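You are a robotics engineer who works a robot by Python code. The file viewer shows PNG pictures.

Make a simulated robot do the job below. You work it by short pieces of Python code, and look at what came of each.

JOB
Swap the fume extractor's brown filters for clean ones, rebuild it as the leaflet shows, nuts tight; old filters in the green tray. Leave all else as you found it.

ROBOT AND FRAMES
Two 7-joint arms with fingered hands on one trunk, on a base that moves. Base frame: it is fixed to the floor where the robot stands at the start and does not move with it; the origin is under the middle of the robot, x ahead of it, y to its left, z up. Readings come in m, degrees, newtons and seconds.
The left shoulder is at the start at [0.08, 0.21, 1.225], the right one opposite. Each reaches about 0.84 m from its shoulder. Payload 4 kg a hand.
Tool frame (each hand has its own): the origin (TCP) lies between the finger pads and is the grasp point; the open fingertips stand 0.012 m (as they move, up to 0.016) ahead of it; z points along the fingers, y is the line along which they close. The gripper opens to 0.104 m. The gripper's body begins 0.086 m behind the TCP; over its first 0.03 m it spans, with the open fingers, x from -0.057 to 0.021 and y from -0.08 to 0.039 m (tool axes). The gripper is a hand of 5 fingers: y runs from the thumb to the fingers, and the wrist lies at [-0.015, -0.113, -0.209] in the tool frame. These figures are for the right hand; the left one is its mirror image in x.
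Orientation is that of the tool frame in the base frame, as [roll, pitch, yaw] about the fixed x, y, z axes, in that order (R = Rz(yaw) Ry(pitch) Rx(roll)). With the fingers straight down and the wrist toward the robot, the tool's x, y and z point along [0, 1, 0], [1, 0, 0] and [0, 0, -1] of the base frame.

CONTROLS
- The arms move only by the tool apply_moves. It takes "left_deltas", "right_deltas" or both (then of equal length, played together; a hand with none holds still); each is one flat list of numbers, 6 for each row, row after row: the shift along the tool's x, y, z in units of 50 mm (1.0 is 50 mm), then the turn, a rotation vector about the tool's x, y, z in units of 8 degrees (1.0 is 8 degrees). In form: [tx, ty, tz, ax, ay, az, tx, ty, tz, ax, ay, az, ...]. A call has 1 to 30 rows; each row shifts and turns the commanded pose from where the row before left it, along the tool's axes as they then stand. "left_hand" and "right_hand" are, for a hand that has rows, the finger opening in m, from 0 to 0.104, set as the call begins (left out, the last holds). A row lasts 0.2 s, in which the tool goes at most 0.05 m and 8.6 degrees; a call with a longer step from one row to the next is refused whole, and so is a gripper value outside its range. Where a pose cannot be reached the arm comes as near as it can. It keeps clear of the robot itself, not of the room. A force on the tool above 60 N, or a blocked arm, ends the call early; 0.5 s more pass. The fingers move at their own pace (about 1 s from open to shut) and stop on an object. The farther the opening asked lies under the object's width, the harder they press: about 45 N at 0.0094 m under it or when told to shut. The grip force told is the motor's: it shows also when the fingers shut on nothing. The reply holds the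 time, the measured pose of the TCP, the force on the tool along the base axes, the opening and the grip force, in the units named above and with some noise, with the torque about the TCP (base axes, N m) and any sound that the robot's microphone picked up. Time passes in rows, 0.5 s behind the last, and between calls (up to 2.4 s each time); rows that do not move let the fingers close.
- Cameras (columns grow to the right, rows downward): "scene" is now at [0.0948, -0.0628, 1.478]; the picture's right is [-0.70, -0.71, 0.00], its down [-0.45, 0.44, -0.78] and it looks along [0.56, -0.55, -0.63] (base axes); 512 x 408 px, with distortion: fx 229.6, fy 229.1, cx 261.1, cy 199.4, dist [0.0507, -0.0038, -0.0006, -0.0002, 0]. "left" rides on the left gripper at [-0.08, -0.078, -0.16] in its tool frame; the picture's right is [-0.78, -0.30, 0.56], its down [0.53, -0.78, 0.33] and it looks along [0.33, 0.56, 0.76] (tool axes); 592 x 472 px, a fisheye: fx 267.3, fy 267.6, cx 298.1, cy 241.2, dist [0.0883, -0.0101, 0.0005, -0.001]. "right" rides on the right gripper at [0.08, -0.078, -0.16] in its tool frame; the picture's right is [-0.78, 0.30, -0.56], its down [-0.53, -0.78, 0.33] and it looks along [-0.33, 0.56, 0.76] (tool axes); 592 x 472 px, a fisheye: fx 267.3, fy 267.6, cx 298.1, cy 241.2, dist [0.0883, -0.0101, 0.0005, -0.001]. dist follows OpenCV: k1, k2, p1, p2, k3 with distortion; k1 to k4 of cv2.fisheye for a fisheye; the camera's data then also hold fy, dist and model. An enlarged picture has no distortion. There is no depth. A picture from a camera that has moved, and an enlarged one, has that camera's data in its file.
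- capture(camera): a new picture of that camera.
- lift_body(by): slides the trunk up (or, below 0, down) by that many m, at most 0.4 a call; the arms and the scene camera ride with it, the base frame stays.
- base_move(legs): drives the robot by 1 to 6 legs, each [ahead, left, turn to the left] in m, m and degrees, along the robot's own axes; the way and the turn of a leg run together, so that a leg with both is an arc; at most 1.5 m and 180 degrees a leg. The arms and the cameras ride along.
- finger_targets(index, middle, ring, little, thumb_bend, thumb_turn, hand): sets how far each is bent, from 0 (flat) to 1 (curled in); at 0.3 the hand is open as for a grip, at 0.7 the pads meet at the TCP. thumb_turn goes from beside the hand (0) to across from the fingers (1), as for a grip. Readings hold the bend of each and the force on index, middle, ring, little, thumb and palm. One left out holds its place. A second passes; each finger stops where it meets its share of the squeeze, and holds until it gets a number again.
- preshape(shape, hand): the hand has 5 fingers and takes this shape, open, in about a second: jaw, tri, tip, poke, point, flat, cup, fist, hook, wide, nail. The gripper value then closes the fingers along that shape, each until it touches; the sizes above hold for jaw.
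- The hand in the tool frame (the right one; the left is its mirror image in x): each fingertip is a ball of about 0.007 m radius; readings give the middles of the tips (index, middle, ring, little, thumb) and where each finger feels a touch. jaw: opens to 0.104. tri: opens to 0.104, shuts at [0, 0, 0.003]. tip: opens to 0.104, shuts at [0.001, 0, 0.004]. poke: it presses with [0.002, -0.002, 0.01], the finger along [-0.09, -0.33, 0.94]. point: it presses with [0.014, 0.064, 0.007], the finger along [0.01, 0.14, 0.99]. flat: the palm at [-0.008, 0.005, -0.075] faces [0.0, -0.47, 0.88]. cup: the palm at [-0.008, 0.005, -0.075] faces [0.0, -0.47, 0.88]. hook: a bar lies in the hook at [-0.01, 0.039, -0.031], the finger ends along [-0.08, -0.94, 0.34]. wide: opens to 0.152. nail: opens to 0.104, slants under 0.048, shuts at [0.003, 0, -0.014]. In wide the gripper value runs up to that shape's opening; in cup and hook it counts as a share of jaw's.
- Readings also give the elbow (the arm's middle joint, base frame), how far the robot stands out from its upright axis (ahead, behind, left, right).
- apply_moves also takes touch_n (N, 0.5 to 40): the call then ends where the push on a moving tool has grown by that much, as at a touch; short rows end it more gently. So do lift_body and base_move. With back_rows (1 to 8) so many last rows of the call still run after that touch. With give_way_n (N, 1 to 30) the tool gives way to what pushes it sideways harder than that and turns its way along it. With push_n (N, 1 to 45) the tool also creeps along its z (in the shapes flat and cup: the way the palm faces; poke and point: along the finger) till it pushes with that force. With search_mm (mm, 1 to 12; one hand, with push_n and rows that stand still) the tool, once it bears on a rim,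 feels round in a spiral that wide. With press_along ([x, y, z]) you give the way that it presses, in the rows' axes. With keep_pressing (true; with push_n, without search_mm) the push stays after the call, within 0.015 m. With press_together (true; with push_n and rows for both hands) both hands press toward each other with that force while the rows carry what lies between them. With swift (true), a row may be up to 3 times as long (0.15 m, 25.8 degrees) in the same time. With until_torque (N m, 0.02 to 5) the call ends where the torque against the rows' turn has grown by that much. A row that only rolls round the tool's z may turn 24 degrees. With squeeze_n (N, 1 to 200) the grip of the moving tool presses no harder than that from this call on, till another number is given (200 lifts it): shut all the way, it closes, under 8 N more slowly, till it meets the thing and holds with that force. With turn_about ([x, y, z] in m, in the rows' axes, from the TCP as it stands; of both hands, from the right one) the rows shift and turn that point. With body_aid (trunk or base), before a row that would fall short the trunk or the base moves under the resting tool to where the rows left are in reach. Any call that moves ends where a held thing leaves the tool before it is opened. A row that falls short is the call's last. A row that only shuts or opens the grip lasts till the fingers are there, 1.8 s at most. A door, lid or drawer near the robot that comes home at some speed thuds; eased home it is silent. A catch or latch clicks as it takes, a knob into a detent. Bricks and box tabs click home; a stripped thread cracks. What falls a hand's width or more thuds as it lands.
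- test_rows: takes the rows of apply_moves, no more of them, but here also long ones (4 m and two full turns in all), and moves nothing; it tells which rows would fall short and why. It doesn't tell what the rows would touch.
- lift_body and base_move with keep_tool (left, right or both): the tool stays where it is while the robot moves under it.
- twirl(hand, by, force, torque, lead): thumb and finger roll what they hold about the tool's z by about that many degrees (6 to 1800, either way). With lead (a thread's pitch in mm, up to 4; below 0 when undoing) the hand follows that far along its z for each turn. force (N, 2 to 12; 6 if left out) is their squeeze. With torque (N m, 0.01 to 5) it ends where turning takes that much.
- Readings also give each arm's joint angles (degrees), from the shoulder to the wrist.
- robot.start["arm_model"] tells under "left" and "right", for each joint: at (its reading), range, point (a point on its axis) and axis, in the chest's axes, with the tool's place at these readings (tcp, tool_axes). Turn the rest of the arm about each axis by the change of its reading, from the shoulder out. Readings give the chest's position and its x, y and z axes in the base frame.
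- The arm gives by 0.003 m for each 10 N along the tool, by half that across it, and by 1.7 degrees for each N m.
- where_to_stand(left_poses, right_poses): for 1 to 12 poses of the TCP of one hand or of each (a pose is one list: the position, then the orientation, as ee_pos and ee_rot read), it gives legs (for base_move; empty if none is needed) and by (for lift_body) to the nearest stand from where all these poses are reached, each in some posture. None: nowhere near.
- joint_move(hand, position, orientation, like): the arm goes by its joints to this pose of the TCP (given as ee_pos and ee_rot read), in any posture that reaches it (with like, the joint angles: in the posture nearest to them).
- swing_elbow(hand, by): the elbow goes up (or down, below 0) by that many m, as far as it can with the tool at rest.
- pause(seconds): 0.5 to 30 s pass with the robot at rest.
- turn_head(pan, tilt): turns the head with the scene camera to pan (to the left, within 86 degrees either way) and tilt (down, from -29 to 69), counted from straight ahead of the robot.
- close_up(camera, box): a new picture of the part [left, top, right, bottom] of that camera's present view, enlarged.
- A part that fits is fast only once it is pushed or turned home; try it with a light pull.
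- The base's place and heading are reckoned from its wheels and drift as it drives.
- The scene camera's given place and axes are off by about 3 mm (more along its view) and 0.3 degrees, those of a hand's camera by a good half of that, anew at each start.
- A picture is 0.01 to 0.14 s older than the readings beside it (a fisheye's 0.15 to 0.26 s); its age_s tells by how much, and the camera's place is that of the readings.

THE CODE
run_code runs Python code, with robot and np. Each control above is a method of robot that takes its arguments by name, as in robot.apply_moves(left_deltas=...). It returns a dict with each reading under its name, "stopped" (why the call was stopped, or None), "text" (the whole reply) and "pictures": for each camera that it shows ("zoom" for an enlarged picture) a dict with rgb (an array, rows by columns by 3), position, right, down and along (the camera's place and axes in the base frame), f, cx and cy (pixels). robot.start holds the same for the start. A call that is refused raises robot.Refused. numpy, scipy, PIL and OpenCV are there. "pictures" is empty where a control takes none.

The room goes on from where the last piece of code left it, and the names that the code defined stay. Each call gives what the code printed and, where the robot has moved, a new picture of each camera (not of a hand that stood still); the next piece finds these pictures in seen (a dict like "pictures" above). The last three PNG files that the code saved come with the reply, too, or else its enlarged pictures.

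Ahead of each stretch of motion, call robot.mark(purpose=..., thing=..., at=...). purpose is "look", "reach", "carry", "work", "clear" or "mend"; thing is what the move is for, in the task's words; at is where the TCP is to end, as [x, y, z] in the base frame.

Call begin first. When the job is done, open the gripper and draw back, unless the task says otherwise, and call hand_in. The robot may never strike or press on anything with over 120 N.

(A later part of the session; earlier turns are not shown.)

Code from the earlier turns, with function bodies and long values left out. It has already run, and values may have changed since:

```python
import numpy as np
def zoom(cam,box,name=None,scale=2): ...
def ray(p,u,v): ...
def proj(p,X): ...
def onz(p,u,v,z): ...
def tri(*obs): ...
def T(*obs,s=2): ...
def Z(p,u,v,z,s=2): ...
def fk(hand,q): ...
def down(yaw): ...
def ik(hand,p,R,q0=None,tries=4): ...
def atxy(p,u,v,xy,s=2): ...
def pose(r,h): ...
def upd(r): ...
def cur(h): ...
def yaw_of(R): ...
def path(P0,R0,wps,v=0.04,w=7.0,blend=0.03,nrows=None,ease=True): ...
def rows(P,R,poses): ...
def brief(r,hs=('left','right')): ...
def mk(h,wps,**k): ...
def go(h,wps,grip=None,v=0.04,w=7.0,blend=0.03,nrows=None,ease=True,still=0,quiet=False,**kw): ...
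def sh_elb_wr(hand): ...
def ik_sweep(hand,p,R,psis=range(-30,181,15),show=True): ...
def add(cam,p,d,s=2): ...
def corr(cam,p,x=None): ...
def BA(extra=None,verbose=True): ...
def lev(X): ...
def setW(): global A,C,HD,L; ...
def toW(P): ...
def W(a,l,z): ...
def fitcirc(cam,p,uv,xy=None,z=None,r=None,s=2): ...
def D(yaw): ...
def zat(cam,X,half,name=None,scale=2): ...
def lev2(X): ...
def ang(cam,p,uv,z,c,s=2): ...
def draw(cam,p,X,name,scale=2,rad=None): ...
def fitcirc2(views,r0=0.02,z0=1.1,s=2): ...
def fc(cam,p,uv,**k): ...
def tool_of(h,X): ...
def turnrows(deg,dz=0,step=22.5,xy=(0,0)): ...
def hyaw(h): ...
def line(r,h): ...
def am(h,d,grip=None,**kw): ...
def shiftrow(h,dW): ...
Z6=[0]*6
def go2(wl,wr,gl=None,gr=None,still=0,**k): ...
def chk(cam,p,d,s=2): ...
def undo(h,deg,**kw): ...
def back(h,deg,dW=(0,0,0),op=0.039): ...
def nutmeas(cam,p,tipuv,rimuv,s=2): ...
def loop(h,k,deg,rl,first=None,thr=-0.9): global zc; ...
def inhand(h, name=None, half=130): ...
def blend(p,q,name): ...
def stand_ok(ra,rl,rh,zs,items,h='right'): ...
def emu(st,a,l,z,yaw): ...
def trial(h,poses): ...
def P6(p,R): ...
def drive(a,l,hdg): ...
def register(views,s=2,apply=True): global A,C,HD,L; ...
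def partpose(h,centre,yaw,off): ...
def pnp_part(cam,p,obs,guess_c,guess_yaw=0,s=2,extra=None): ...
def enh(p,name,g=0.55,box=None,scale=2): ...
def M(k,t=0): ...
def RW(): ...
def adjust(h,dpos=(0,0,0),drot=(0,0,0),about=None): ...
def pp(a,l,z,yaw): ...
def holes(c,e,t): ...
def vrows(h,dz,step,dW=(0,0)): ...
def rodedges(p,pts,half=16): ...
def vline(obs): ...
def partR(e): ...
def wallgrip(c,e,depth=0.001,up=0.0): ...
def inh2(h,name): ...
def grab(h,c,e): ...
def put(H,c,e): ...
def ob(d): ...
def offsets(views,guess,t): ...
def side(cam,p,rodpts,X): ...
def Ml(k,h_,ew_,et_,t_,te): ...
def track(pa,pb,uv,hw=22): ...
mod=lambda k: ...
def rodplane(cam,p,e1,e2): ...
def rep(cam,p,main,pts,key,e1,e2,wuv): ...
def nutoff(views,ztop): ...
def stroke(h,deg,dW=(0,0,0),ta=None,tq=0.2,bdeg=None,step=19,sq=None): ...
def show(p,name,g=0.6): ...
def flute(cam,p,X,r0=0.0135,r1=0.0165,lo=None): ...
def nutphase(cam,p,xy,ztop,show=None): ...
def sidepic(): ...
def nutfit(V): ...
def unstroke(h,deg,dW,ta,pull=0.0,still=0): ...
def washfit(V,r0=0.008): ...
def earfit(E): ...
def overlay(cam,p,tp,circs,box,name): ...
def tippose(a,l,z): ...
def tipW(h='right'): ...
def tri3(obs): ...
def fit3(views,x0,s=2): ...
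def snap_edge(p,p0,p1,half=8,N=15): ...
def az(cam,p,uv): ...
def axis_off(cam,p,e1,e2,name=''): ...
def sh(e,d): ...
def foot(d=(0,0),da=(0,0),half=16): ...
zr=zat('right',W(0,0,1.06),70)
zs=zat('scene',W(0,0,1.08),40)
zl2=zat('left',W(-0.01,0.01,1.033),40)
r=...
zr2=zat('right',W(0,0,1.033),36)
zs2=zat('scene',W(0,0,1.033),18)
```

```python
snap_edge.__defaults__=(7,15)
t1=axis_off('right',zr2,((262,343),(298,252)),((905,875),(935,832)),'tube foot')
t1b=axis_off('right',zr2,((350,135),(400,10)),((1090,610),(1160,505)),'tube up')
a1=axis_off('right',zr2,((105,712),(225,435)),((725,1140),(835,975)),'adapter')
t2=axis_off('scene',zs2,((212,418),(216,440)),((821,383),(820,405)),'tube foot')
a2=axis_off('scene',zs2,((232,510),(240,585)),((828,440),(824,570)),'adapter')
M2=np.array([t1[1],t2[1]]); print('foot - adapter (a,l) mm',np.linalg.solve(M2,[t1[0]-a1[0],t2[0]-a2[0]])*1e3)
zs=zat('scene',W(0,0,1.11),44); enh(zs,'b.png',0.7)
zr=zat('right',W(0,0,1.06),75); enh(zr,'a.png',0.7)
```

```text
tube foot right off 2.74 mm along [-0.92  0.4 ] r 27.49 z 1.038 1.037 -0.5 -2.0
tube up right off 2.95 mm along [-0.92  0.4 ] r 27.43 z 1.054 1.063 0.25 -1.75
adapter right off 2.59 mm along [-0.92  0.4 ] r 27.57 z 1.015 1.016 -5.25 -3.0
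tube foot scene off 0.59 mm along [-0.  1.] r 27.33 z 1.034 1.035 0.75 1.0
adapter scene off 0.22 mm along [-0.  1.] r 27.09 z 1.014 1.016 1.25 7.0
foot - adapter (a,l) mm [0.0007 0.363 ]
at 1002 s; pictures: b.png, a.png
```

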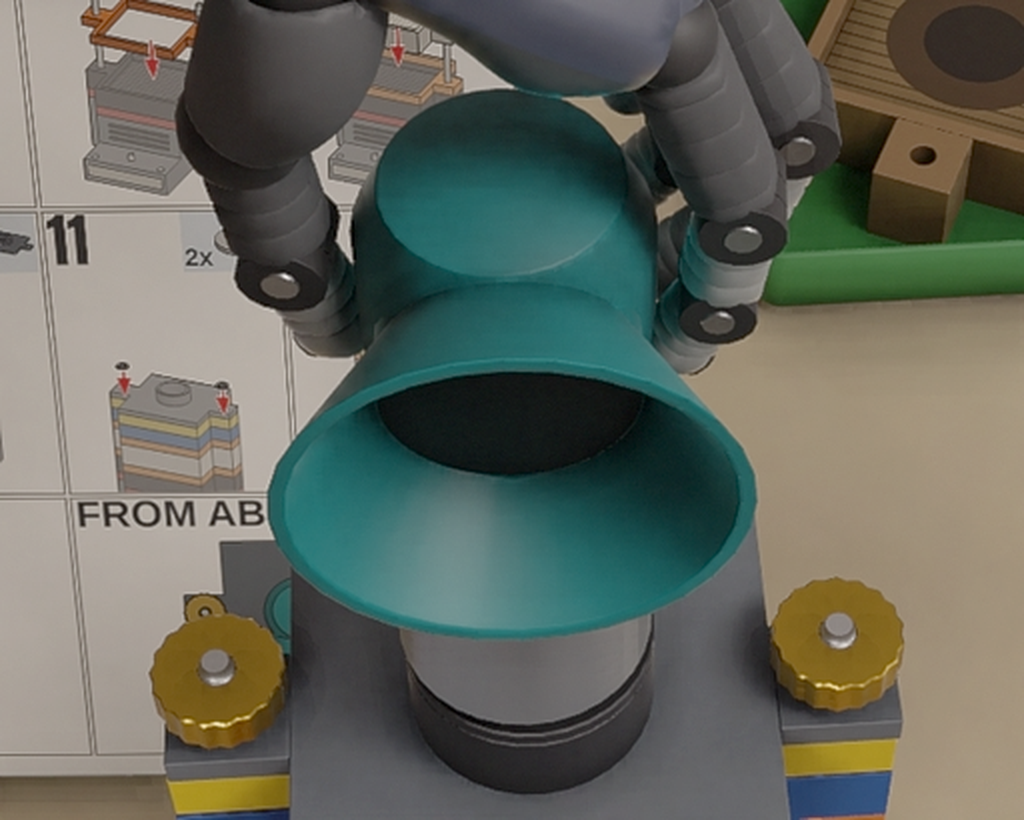

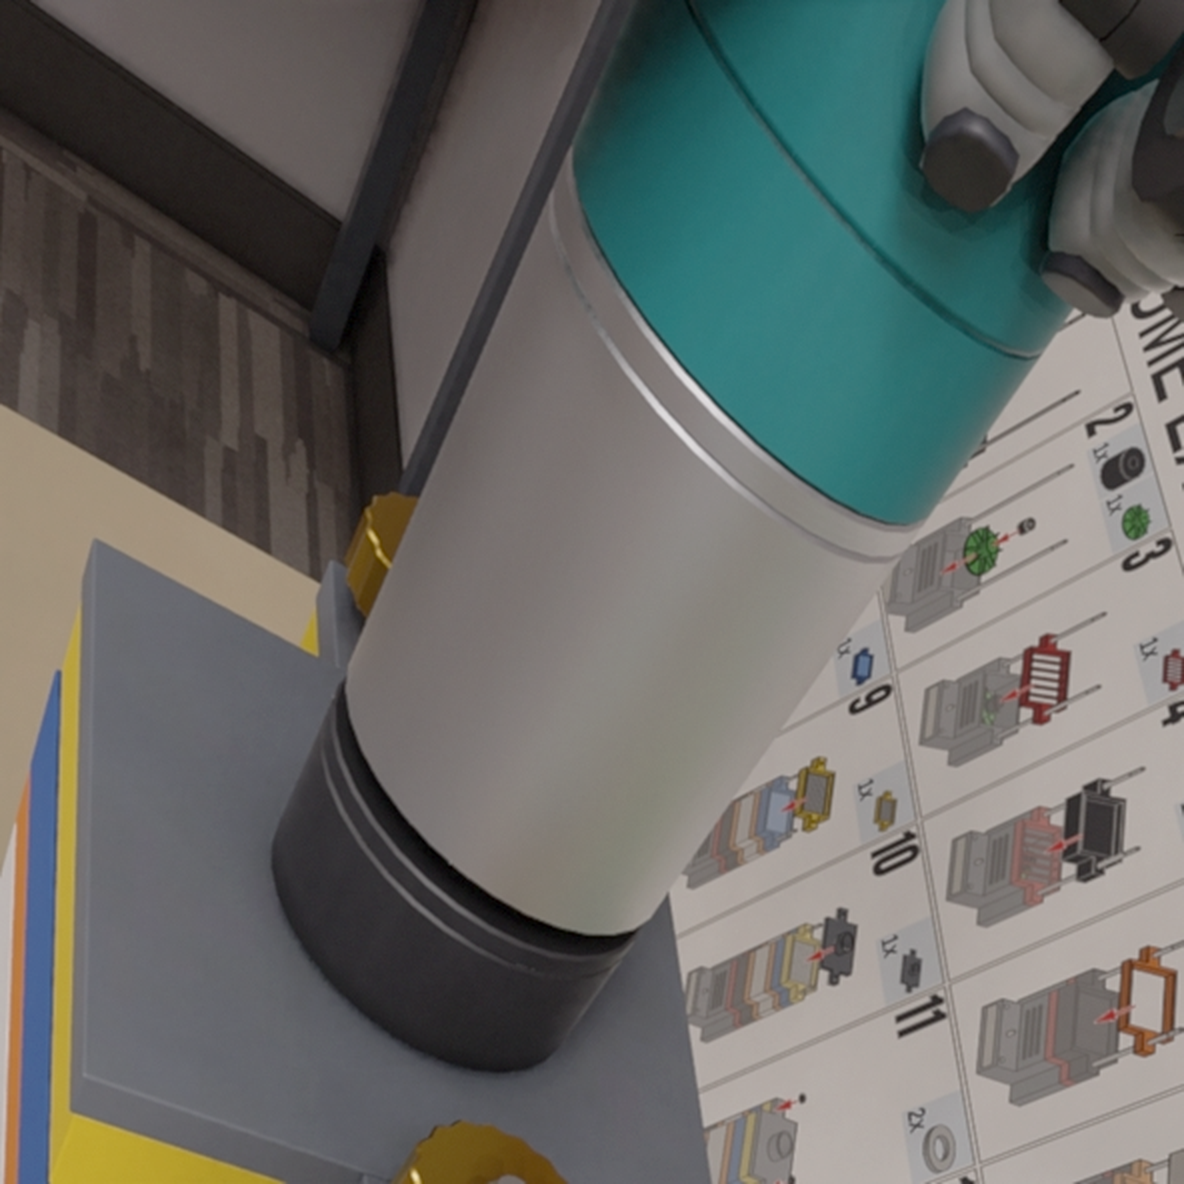

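```python
r=am('left',shiftrow('left',(-0.0004,-0.0001,-0.001))*2+Z6*7,push_n=20)
print(r['left_mean force'],r['left_ee_rot'])
zr2=zat('right',W(0,0,1.033),36); enh(zr2,'a.png',0.6)
zs2=zat('scene',W(0,0,1.033),18); enh(zs2,'b.png',0.6)
```

```text
1004.3 W [ 0.0005 -0.0004  1.1382] yaw -90.4 F [1.0, 1.6, 18.2] Tz 0.02 w 0.0434 ff [12.5, 8.4, 0.0, 0.0, 22.3, 0.1] 
[1.78, 1.14, 18.35] [179.6, -1.0, -18.7]
at 1004 s; pictures: scene, left, a.png, b.png
```

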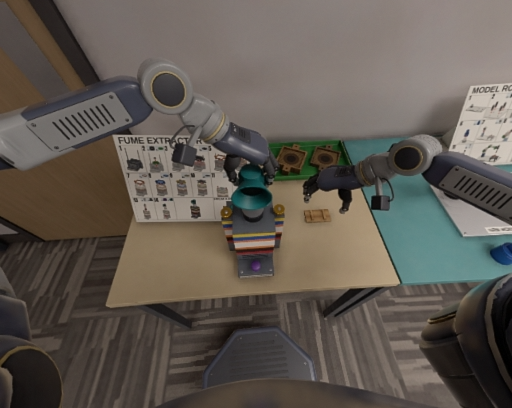

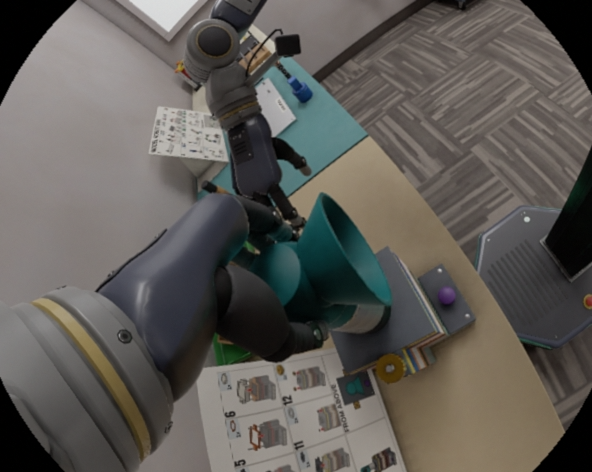

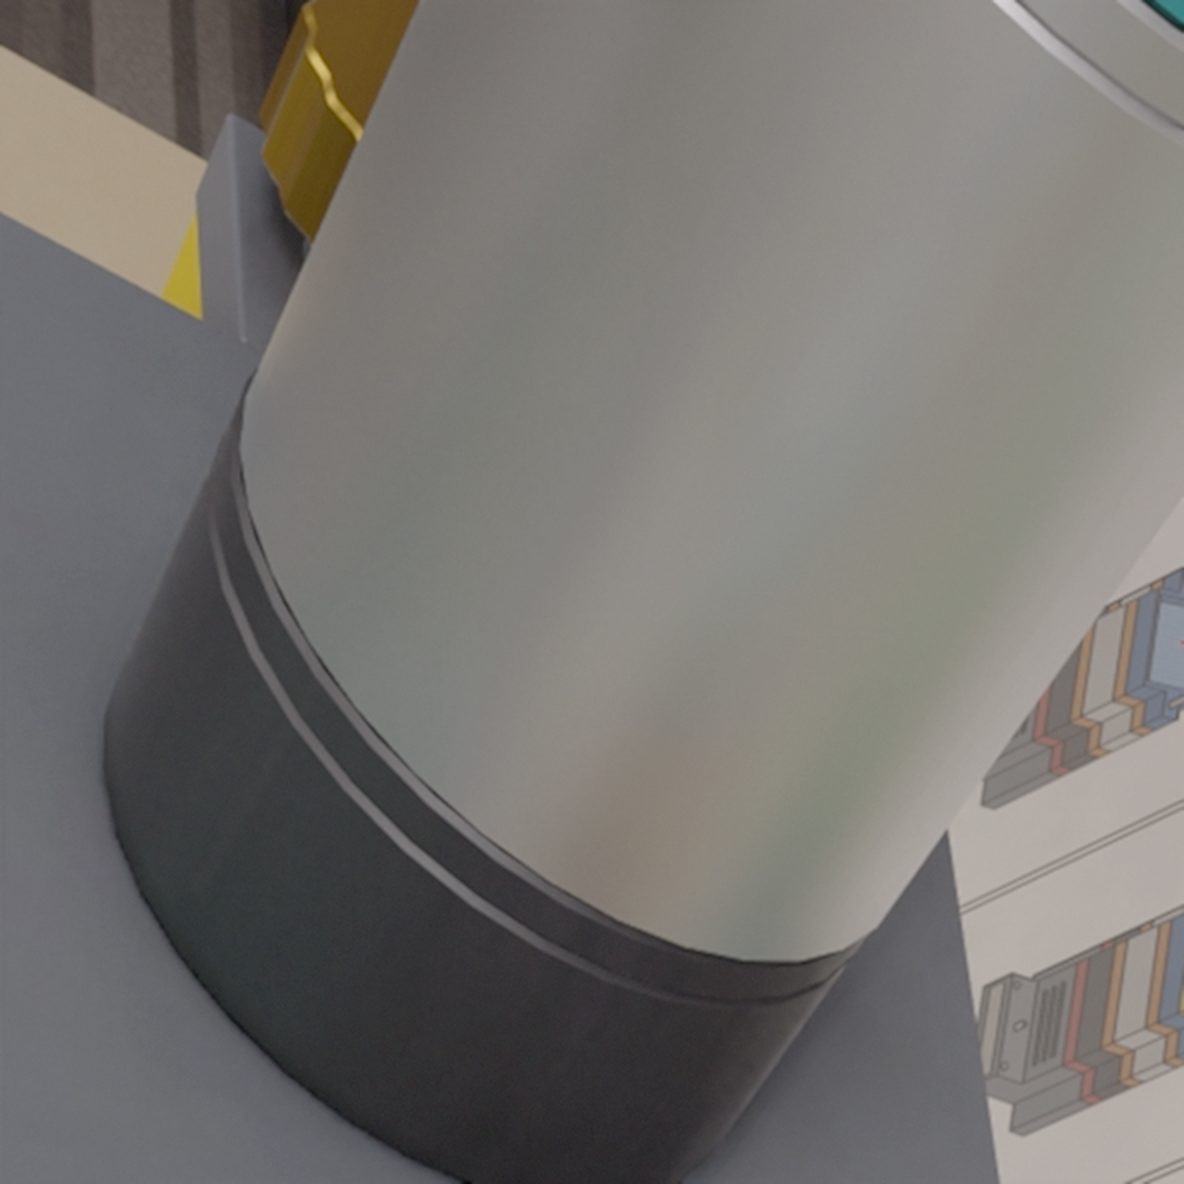

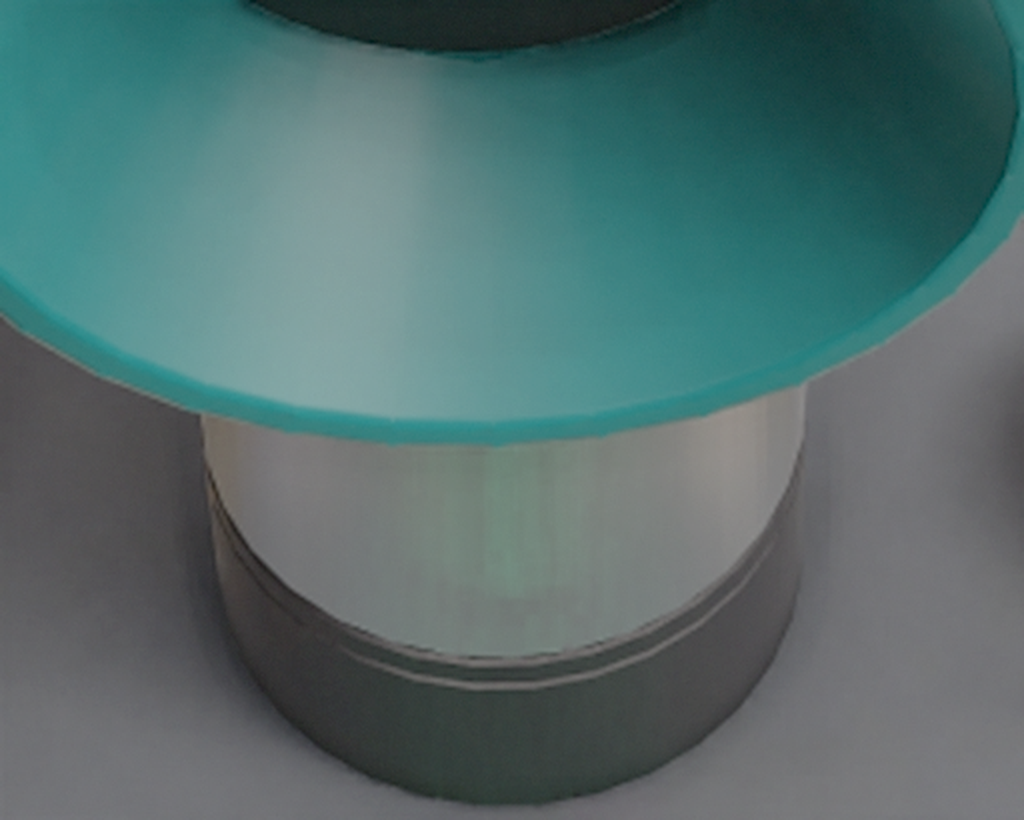

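```python
r=am('left',Z6*8,grip=0.033,squeeze_n=32,push_n=33)
print(r['left_mean force'],r['left_ee_rot'],r['left_grasp_force'])
print([l for l in r['text'].split('\n') if not l.startswith(('left_','right_','chest','trunk','robot','stands','head'))])
c=robot.capture(camera='left'); print([l for l in c['text'].split('\n') if l.startswith('heard')])
zr=zat('right',W(0,0,1.06),75); enh(zr,'a.png',0.7)
```

```text
1006.3 W [ 0.0004 -0.0013  1.136 ] yaw -90.2 F [2.8, 1.3, 31.9] Tz 0.01 w 0.042 ff [18.4, 11.4, 0.0, 0.0, 32.8, 0.0] ['heard: pop']
[2.43, 3.18, 29.79] [179.1, -1.3, -18.5] 32.0
['time_s: 1006.3', "left joints allow a turn about the tool's z of: [140.0, -30.0]", 'heard: pop']
[]
at 1006 s; pictures: scene, a.png
```

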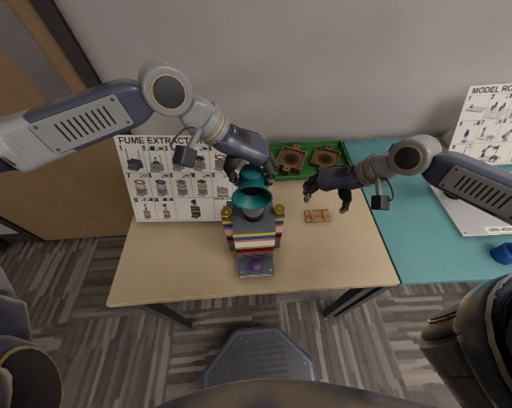

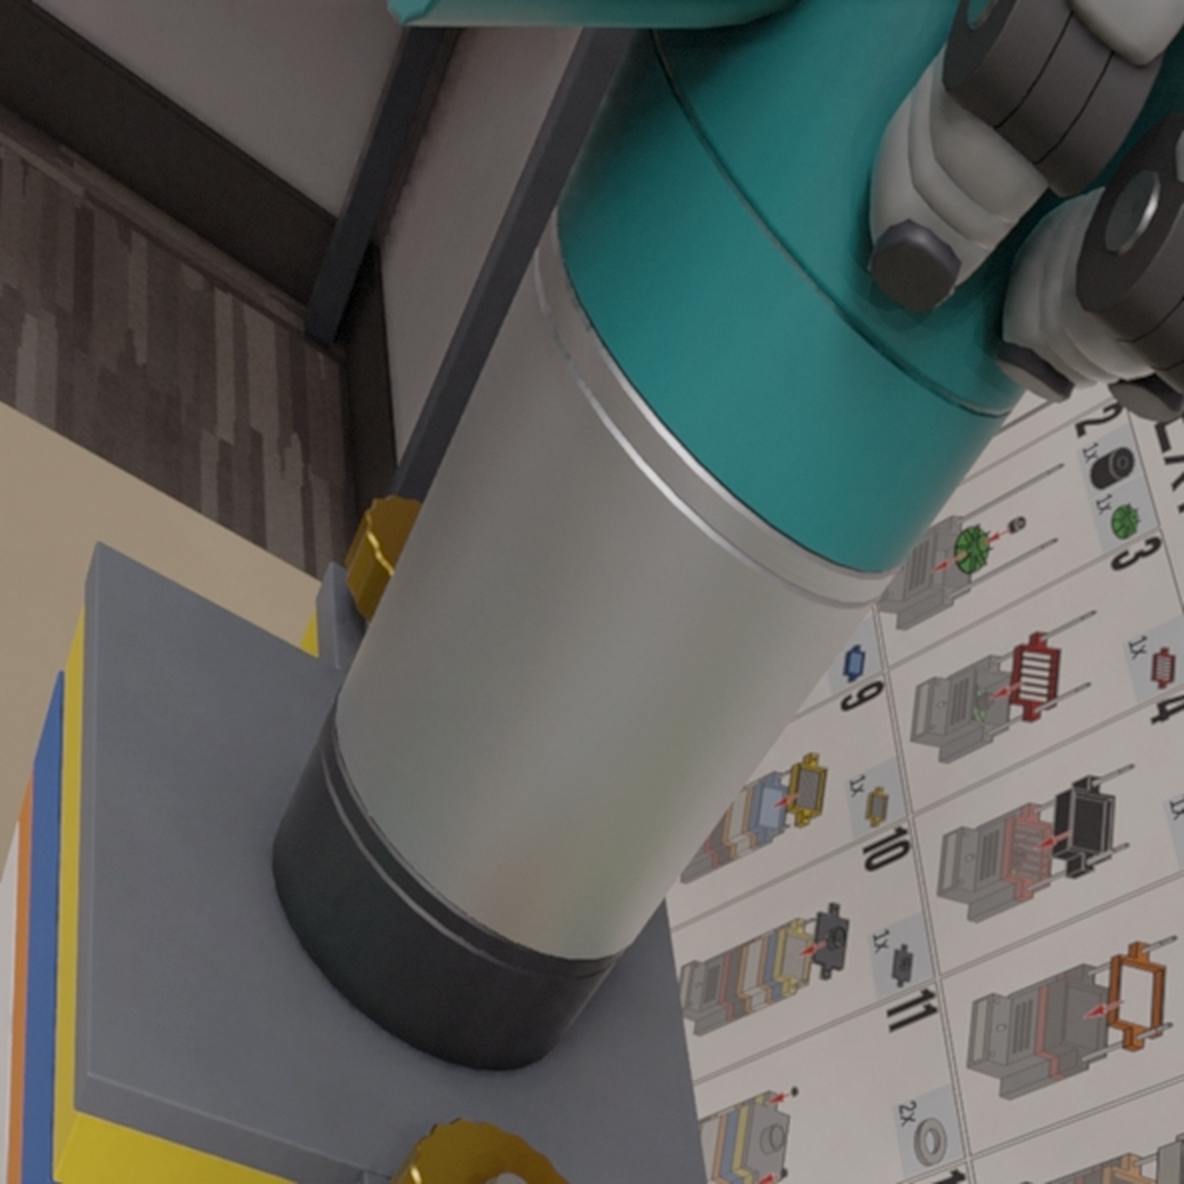

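```python
robot.mark(purpose='mend',thing='teal hood with its tube',at=[float(x) for x in W(0.0,0.0,1.17)])
r=am('left',vrows('left',0.016,0.004)+vrows('left',0.012,0.004)+Z6*2)
print(r['left_mean force'],r['left_ee_rot'])
zr=zat('right',W(0,0,1.06),75); enh(zr,'a.png',0.7)
```

```text
1008.3 W [-0.0003  0.0005  1.1466] yaw -90.2 F [0.0, -0.5, -1.5] Tz 0.02 w 0.0409 ff [18.2, 9.7, 0.0, 0.0, 27.1, 0.1] 
[-0.19, -0.19, -1.46] [179.8, -0.8, -18.5]
at 1008 s; pictures: scene, left, a.png
```

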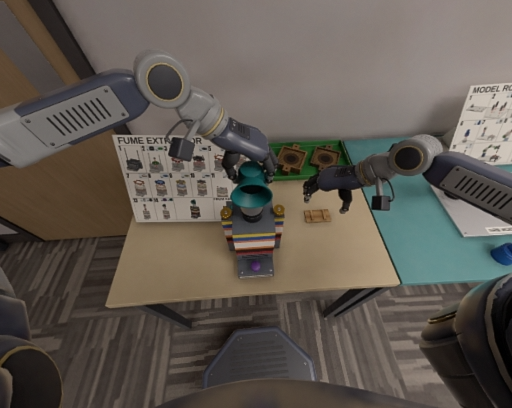

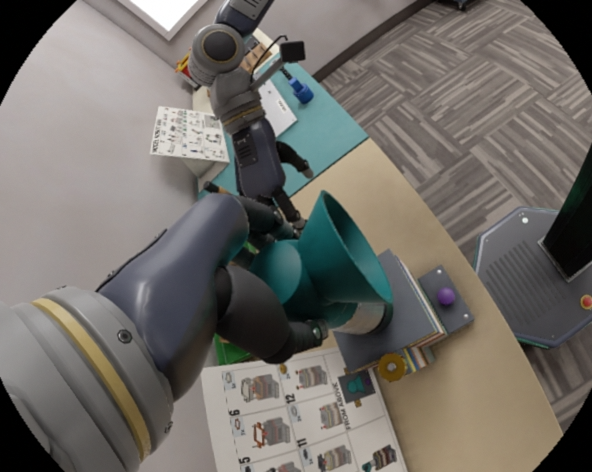

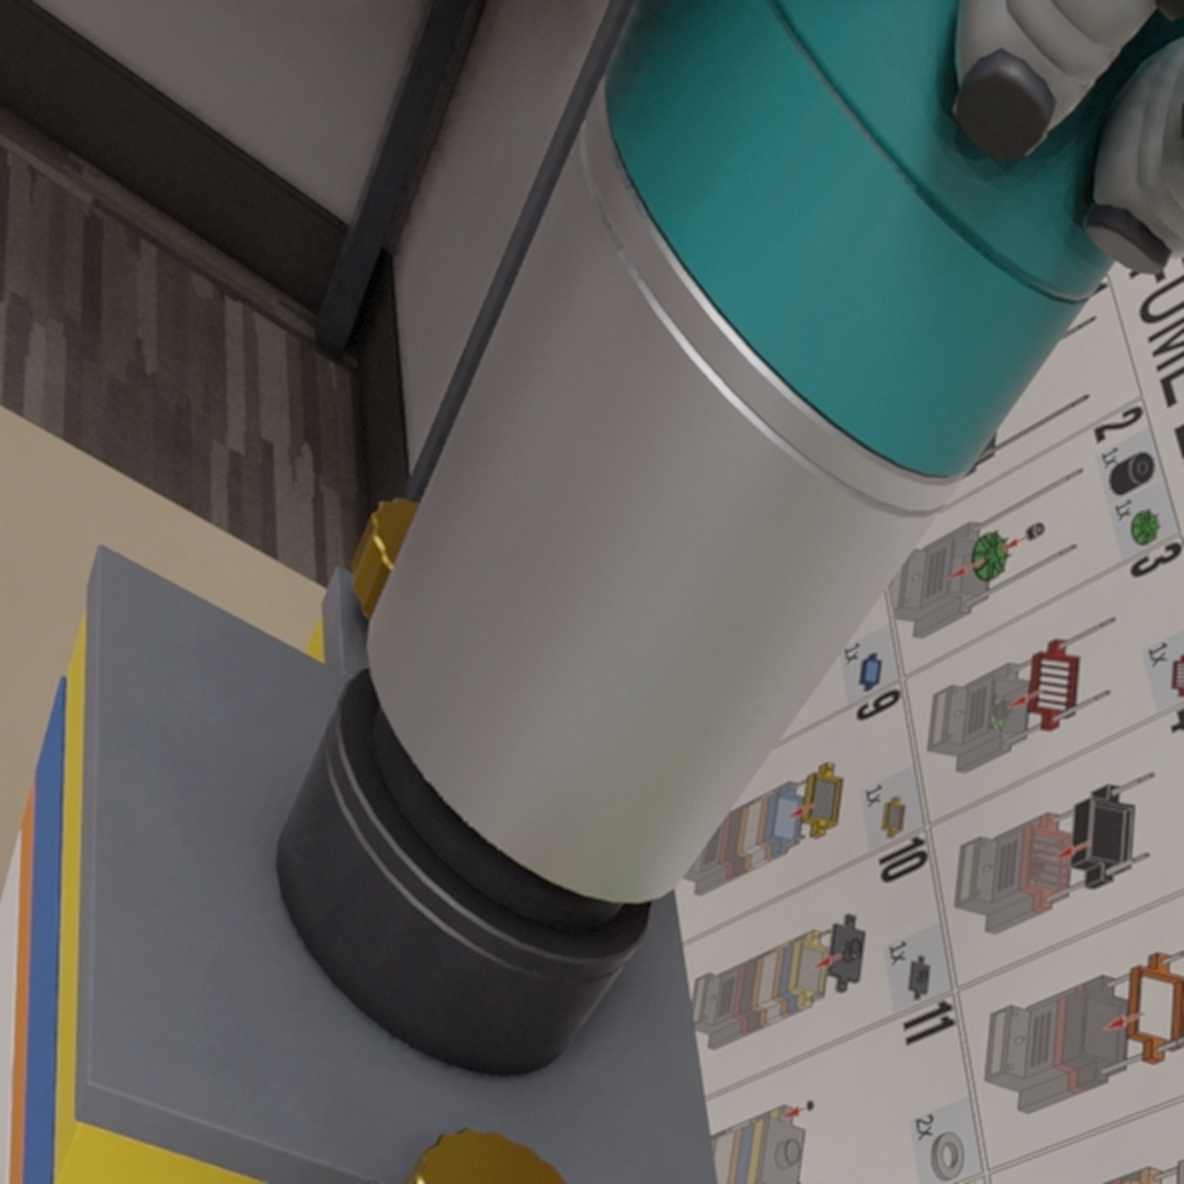

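```python
robot.mark(purpose='mend',thing='teal hood with its tube',at=[float(x) for x in W(0.03,0.17,1.175)])
r=go('left',[(W(0,0.0005,1.18),D(-90.2)),(W(0.03,0.17,1.175),D(-90.2))],v=0.03,blend=0.012)
robot.mark(purpose='mend',thing='black adapter',at=[float(x) for x in W(0.0005,0,1.024)])
wr=[(W(0.008,-0.15,1.085),D(48)),(W(0.0005,-0.0005,1.085),D(20)),(W(0.0005,-0.0005,1.066),D(20))]
print(trial('right',wr))
r=go('right',wr,grip=0.078,v=0.035,still=1)
zl=zat('left',W(0,0,1.03),50); enh(zl,'c.png',0.6)
zr=zat('right',W(0,0,1.04),70); enh(zr,'a.png',0.6)
```

```text
t 1011.2 stopped: None
  left pos [ 0.6343 -0.4303  1.1777] ('W', array([0.0299, 0.1675, 1.1777])) rot [-179.7, 0.2, -18.5] F [0.0, -0.1, -1.0] T [-0.03, -0.03, 0.03] w 0.041 g 31.7 ff [18.0, 9.5, 0.0, 0.0, 26.9, 0.0] q [50.6, 93.4, -73.3, 86.7, 121.9, -84.2, -51.6]
  note: left joints allow a turn about the tool's z of: [80.0, -30.0]
every row is in reach
right 
t 1013.4 stopped: None
  right pos [ 0.5544 -0.58    1.0665] ('W', array([0.001 , 0.0003, 1.0665])) rot [-179.9, 0.3, 91.6] F [0.2, -0.7, -1.0] T [-0.02, 0.05, 0.03] w 0.0774 g 0.3 ff [0.1, 0.1, 0.0, 0.1, 0.0, 0.1] q [26.5, 96.4, -96.6, 116.9, 55.7, -72.0, 80.2]
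  note: right joints allow a turn about the tool's z of: [100.0, -200.0]
at 1013 s; pictures: scene, right, left, c.png, a.png
```

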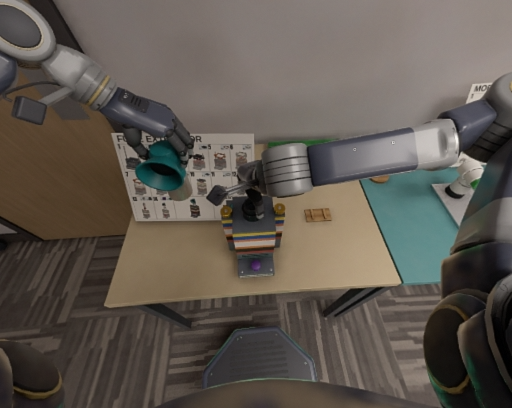

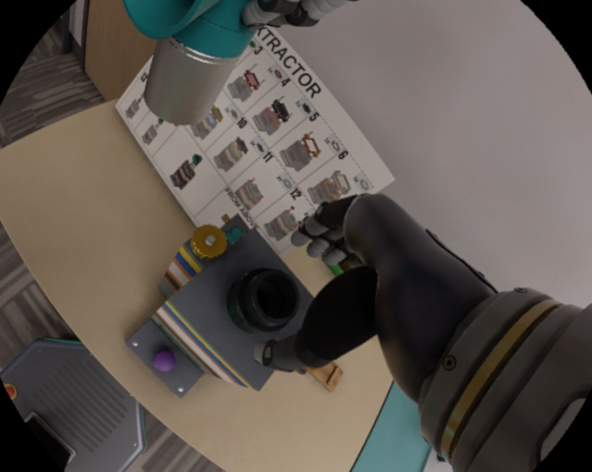

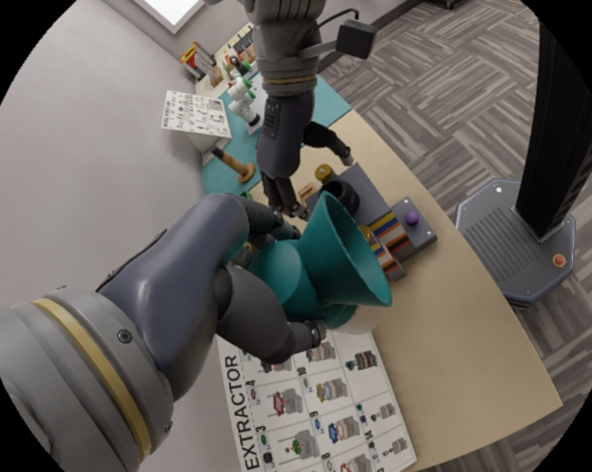

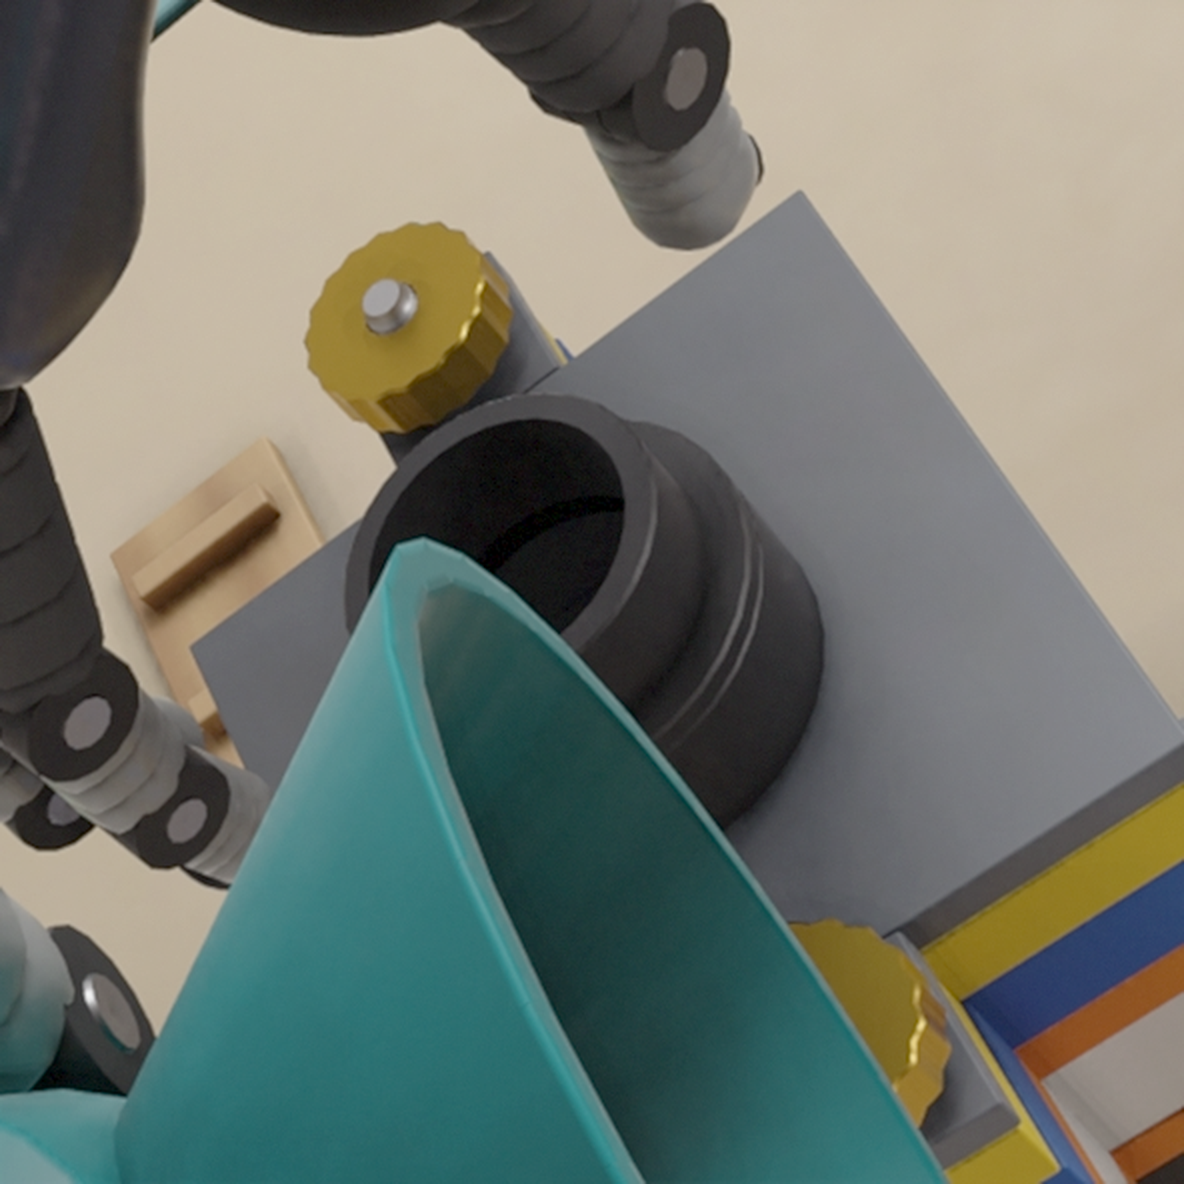

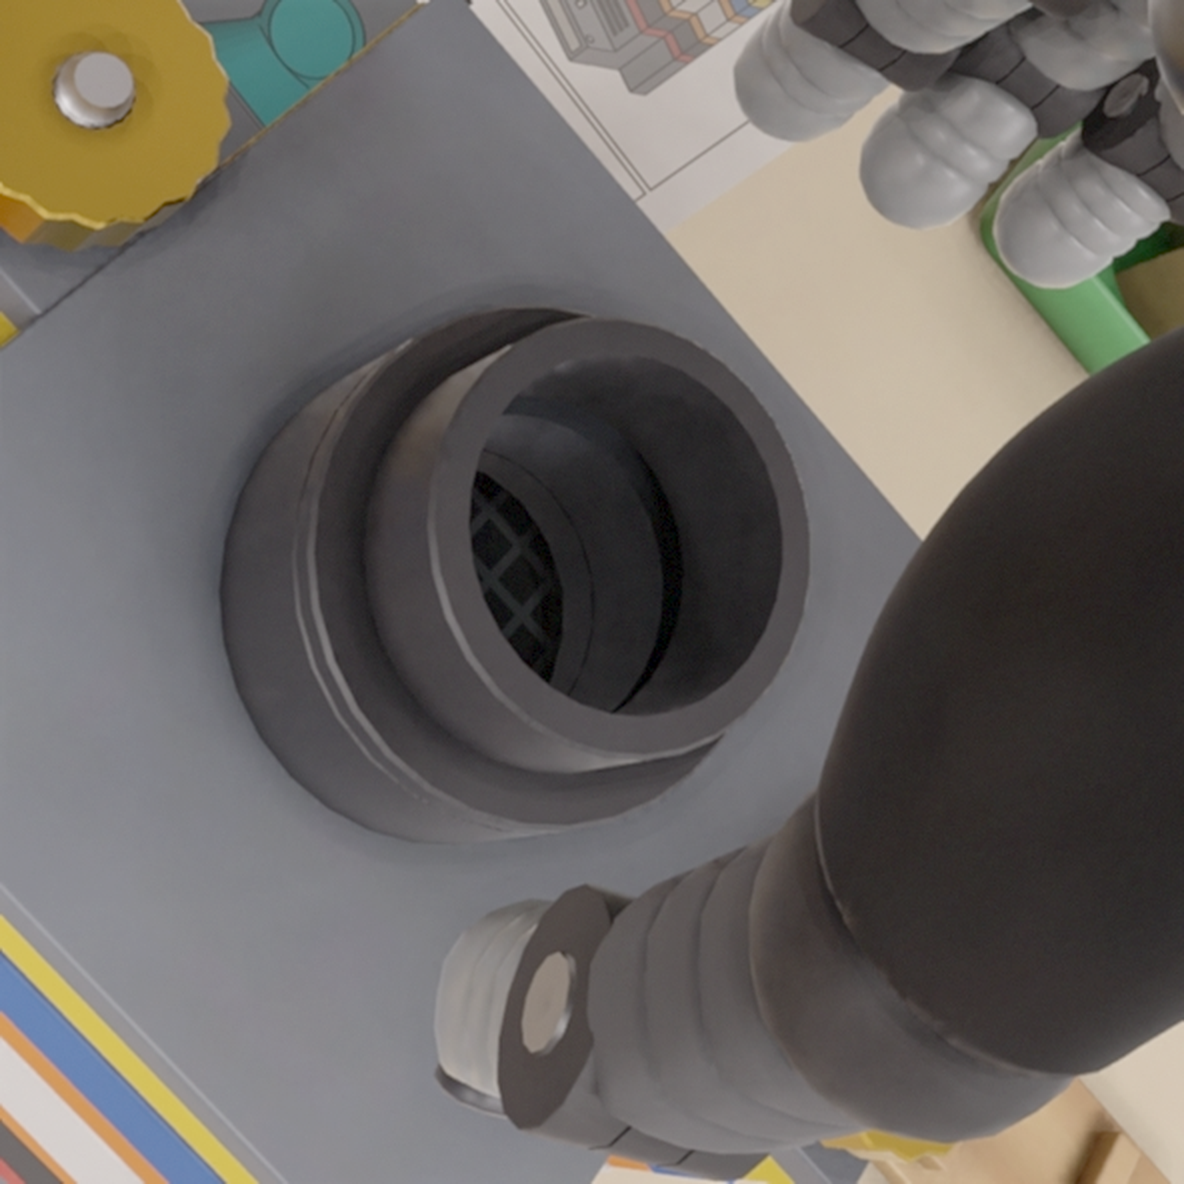

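```python
r=go('right',[(W(0.0003,0.0,1.0255),D(20))],v=0.02,still=1,quiet=True); line(r,'right')
r=am('right',Z6*7,grip=0.037,squeeze_n=25)
r=am('right',vrows('right',0.003,0.001)+Z6*2); print(r['right_mean force'])
zl=zat('left',W(0,0,1.03),50); enh(zl,'c.png',0.6)
```

```text
1015.3 W [-0.0013 -0.0003  1.0238] yaw 19.8 F [-0.3, 0.3, 0.3] Tz 0.0 w 0.0774 ff [0.0, 0.0, 0.1, 0.1, 0.0, 0.0] 
1017.5 W [-0.0016 -0.      1.0226] yaw 19.8 F [-1.9, -1.2, -0.1] Tz -0.01 w 0.0429 ff [14.5, 7.4, 0.0, 0.0, 23.4, 0.1] 
1018.7 W [-0.0023 -0.0007  1.026 ] yaw 19.8 F [-1.2, -0.3, -0.7] Tz -0.01 w 0.0419 ff [14.1, 6.9, 0.0, 0.0, 23.1, 0.0] 
[-1.93, -0.51, -0.54]
at 1019 s; pictures: scene, right, c.png
```

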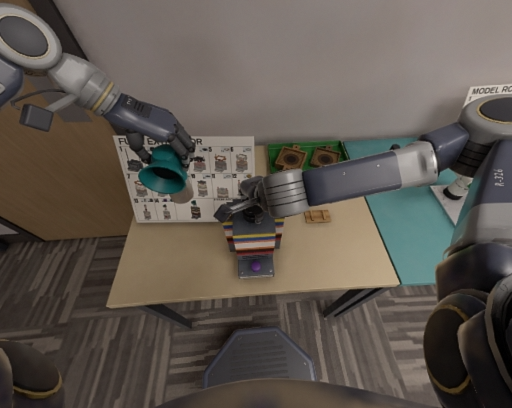

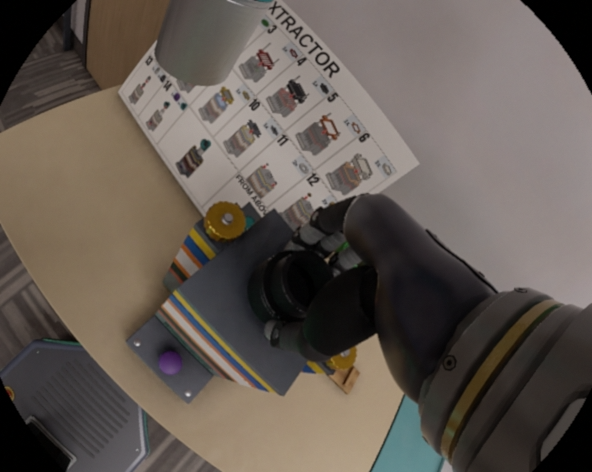

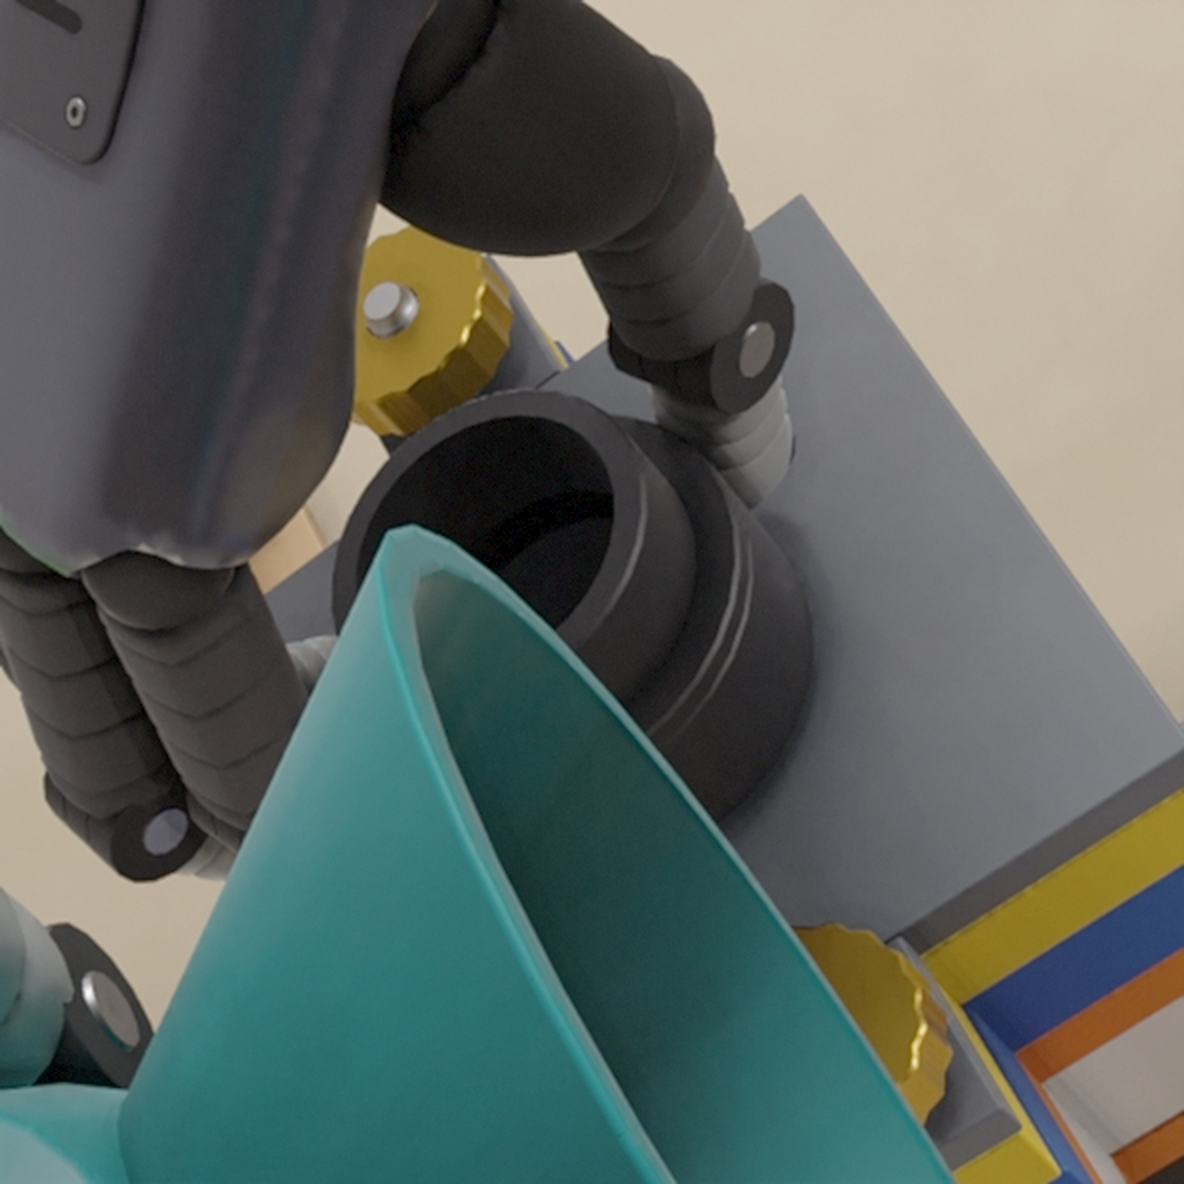

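```python
r=am('right',vrows('right',0.011,0.004,(-0.0004,-0.0002))+Z6); print(r['right_mean force'] if 'right_mean force' in r else '')
robot.mark(purpose='work',thing='black adapter',at=[float(x) for x in W(-0.002,-0.0005,1.0228)])
r=am('right',vrows('right',-0.009,0.003)+Z6*5,push_n=14); print(r['right_mean force'])
zl=zat('left',W(0,0,1.03),50); enh(zl,'c.png',0.6)
```

```text
1020.0 W [-0.0016  0.0002  1.037 ] yaw 19.8 F [-0.2, 0.1, -0.7] Tz 0.04 w 0.0419 ff [14.0, 6.2, 0.0, 0.0, 20.8, 0.0] 

1021.8 W [-0.0012 -0.0018  1.022 ] yaw 19.8 F [-2.4, -2.8, 13.7] Tz -0.08 w 0.0429 ff [14.7, 8.0, 0.0, 0.1, 24.4, 0.0] ['heard: snap']
[-2.55, -2.78, 15.91]
at 1022 s; pictures: scene, right, c.png
```

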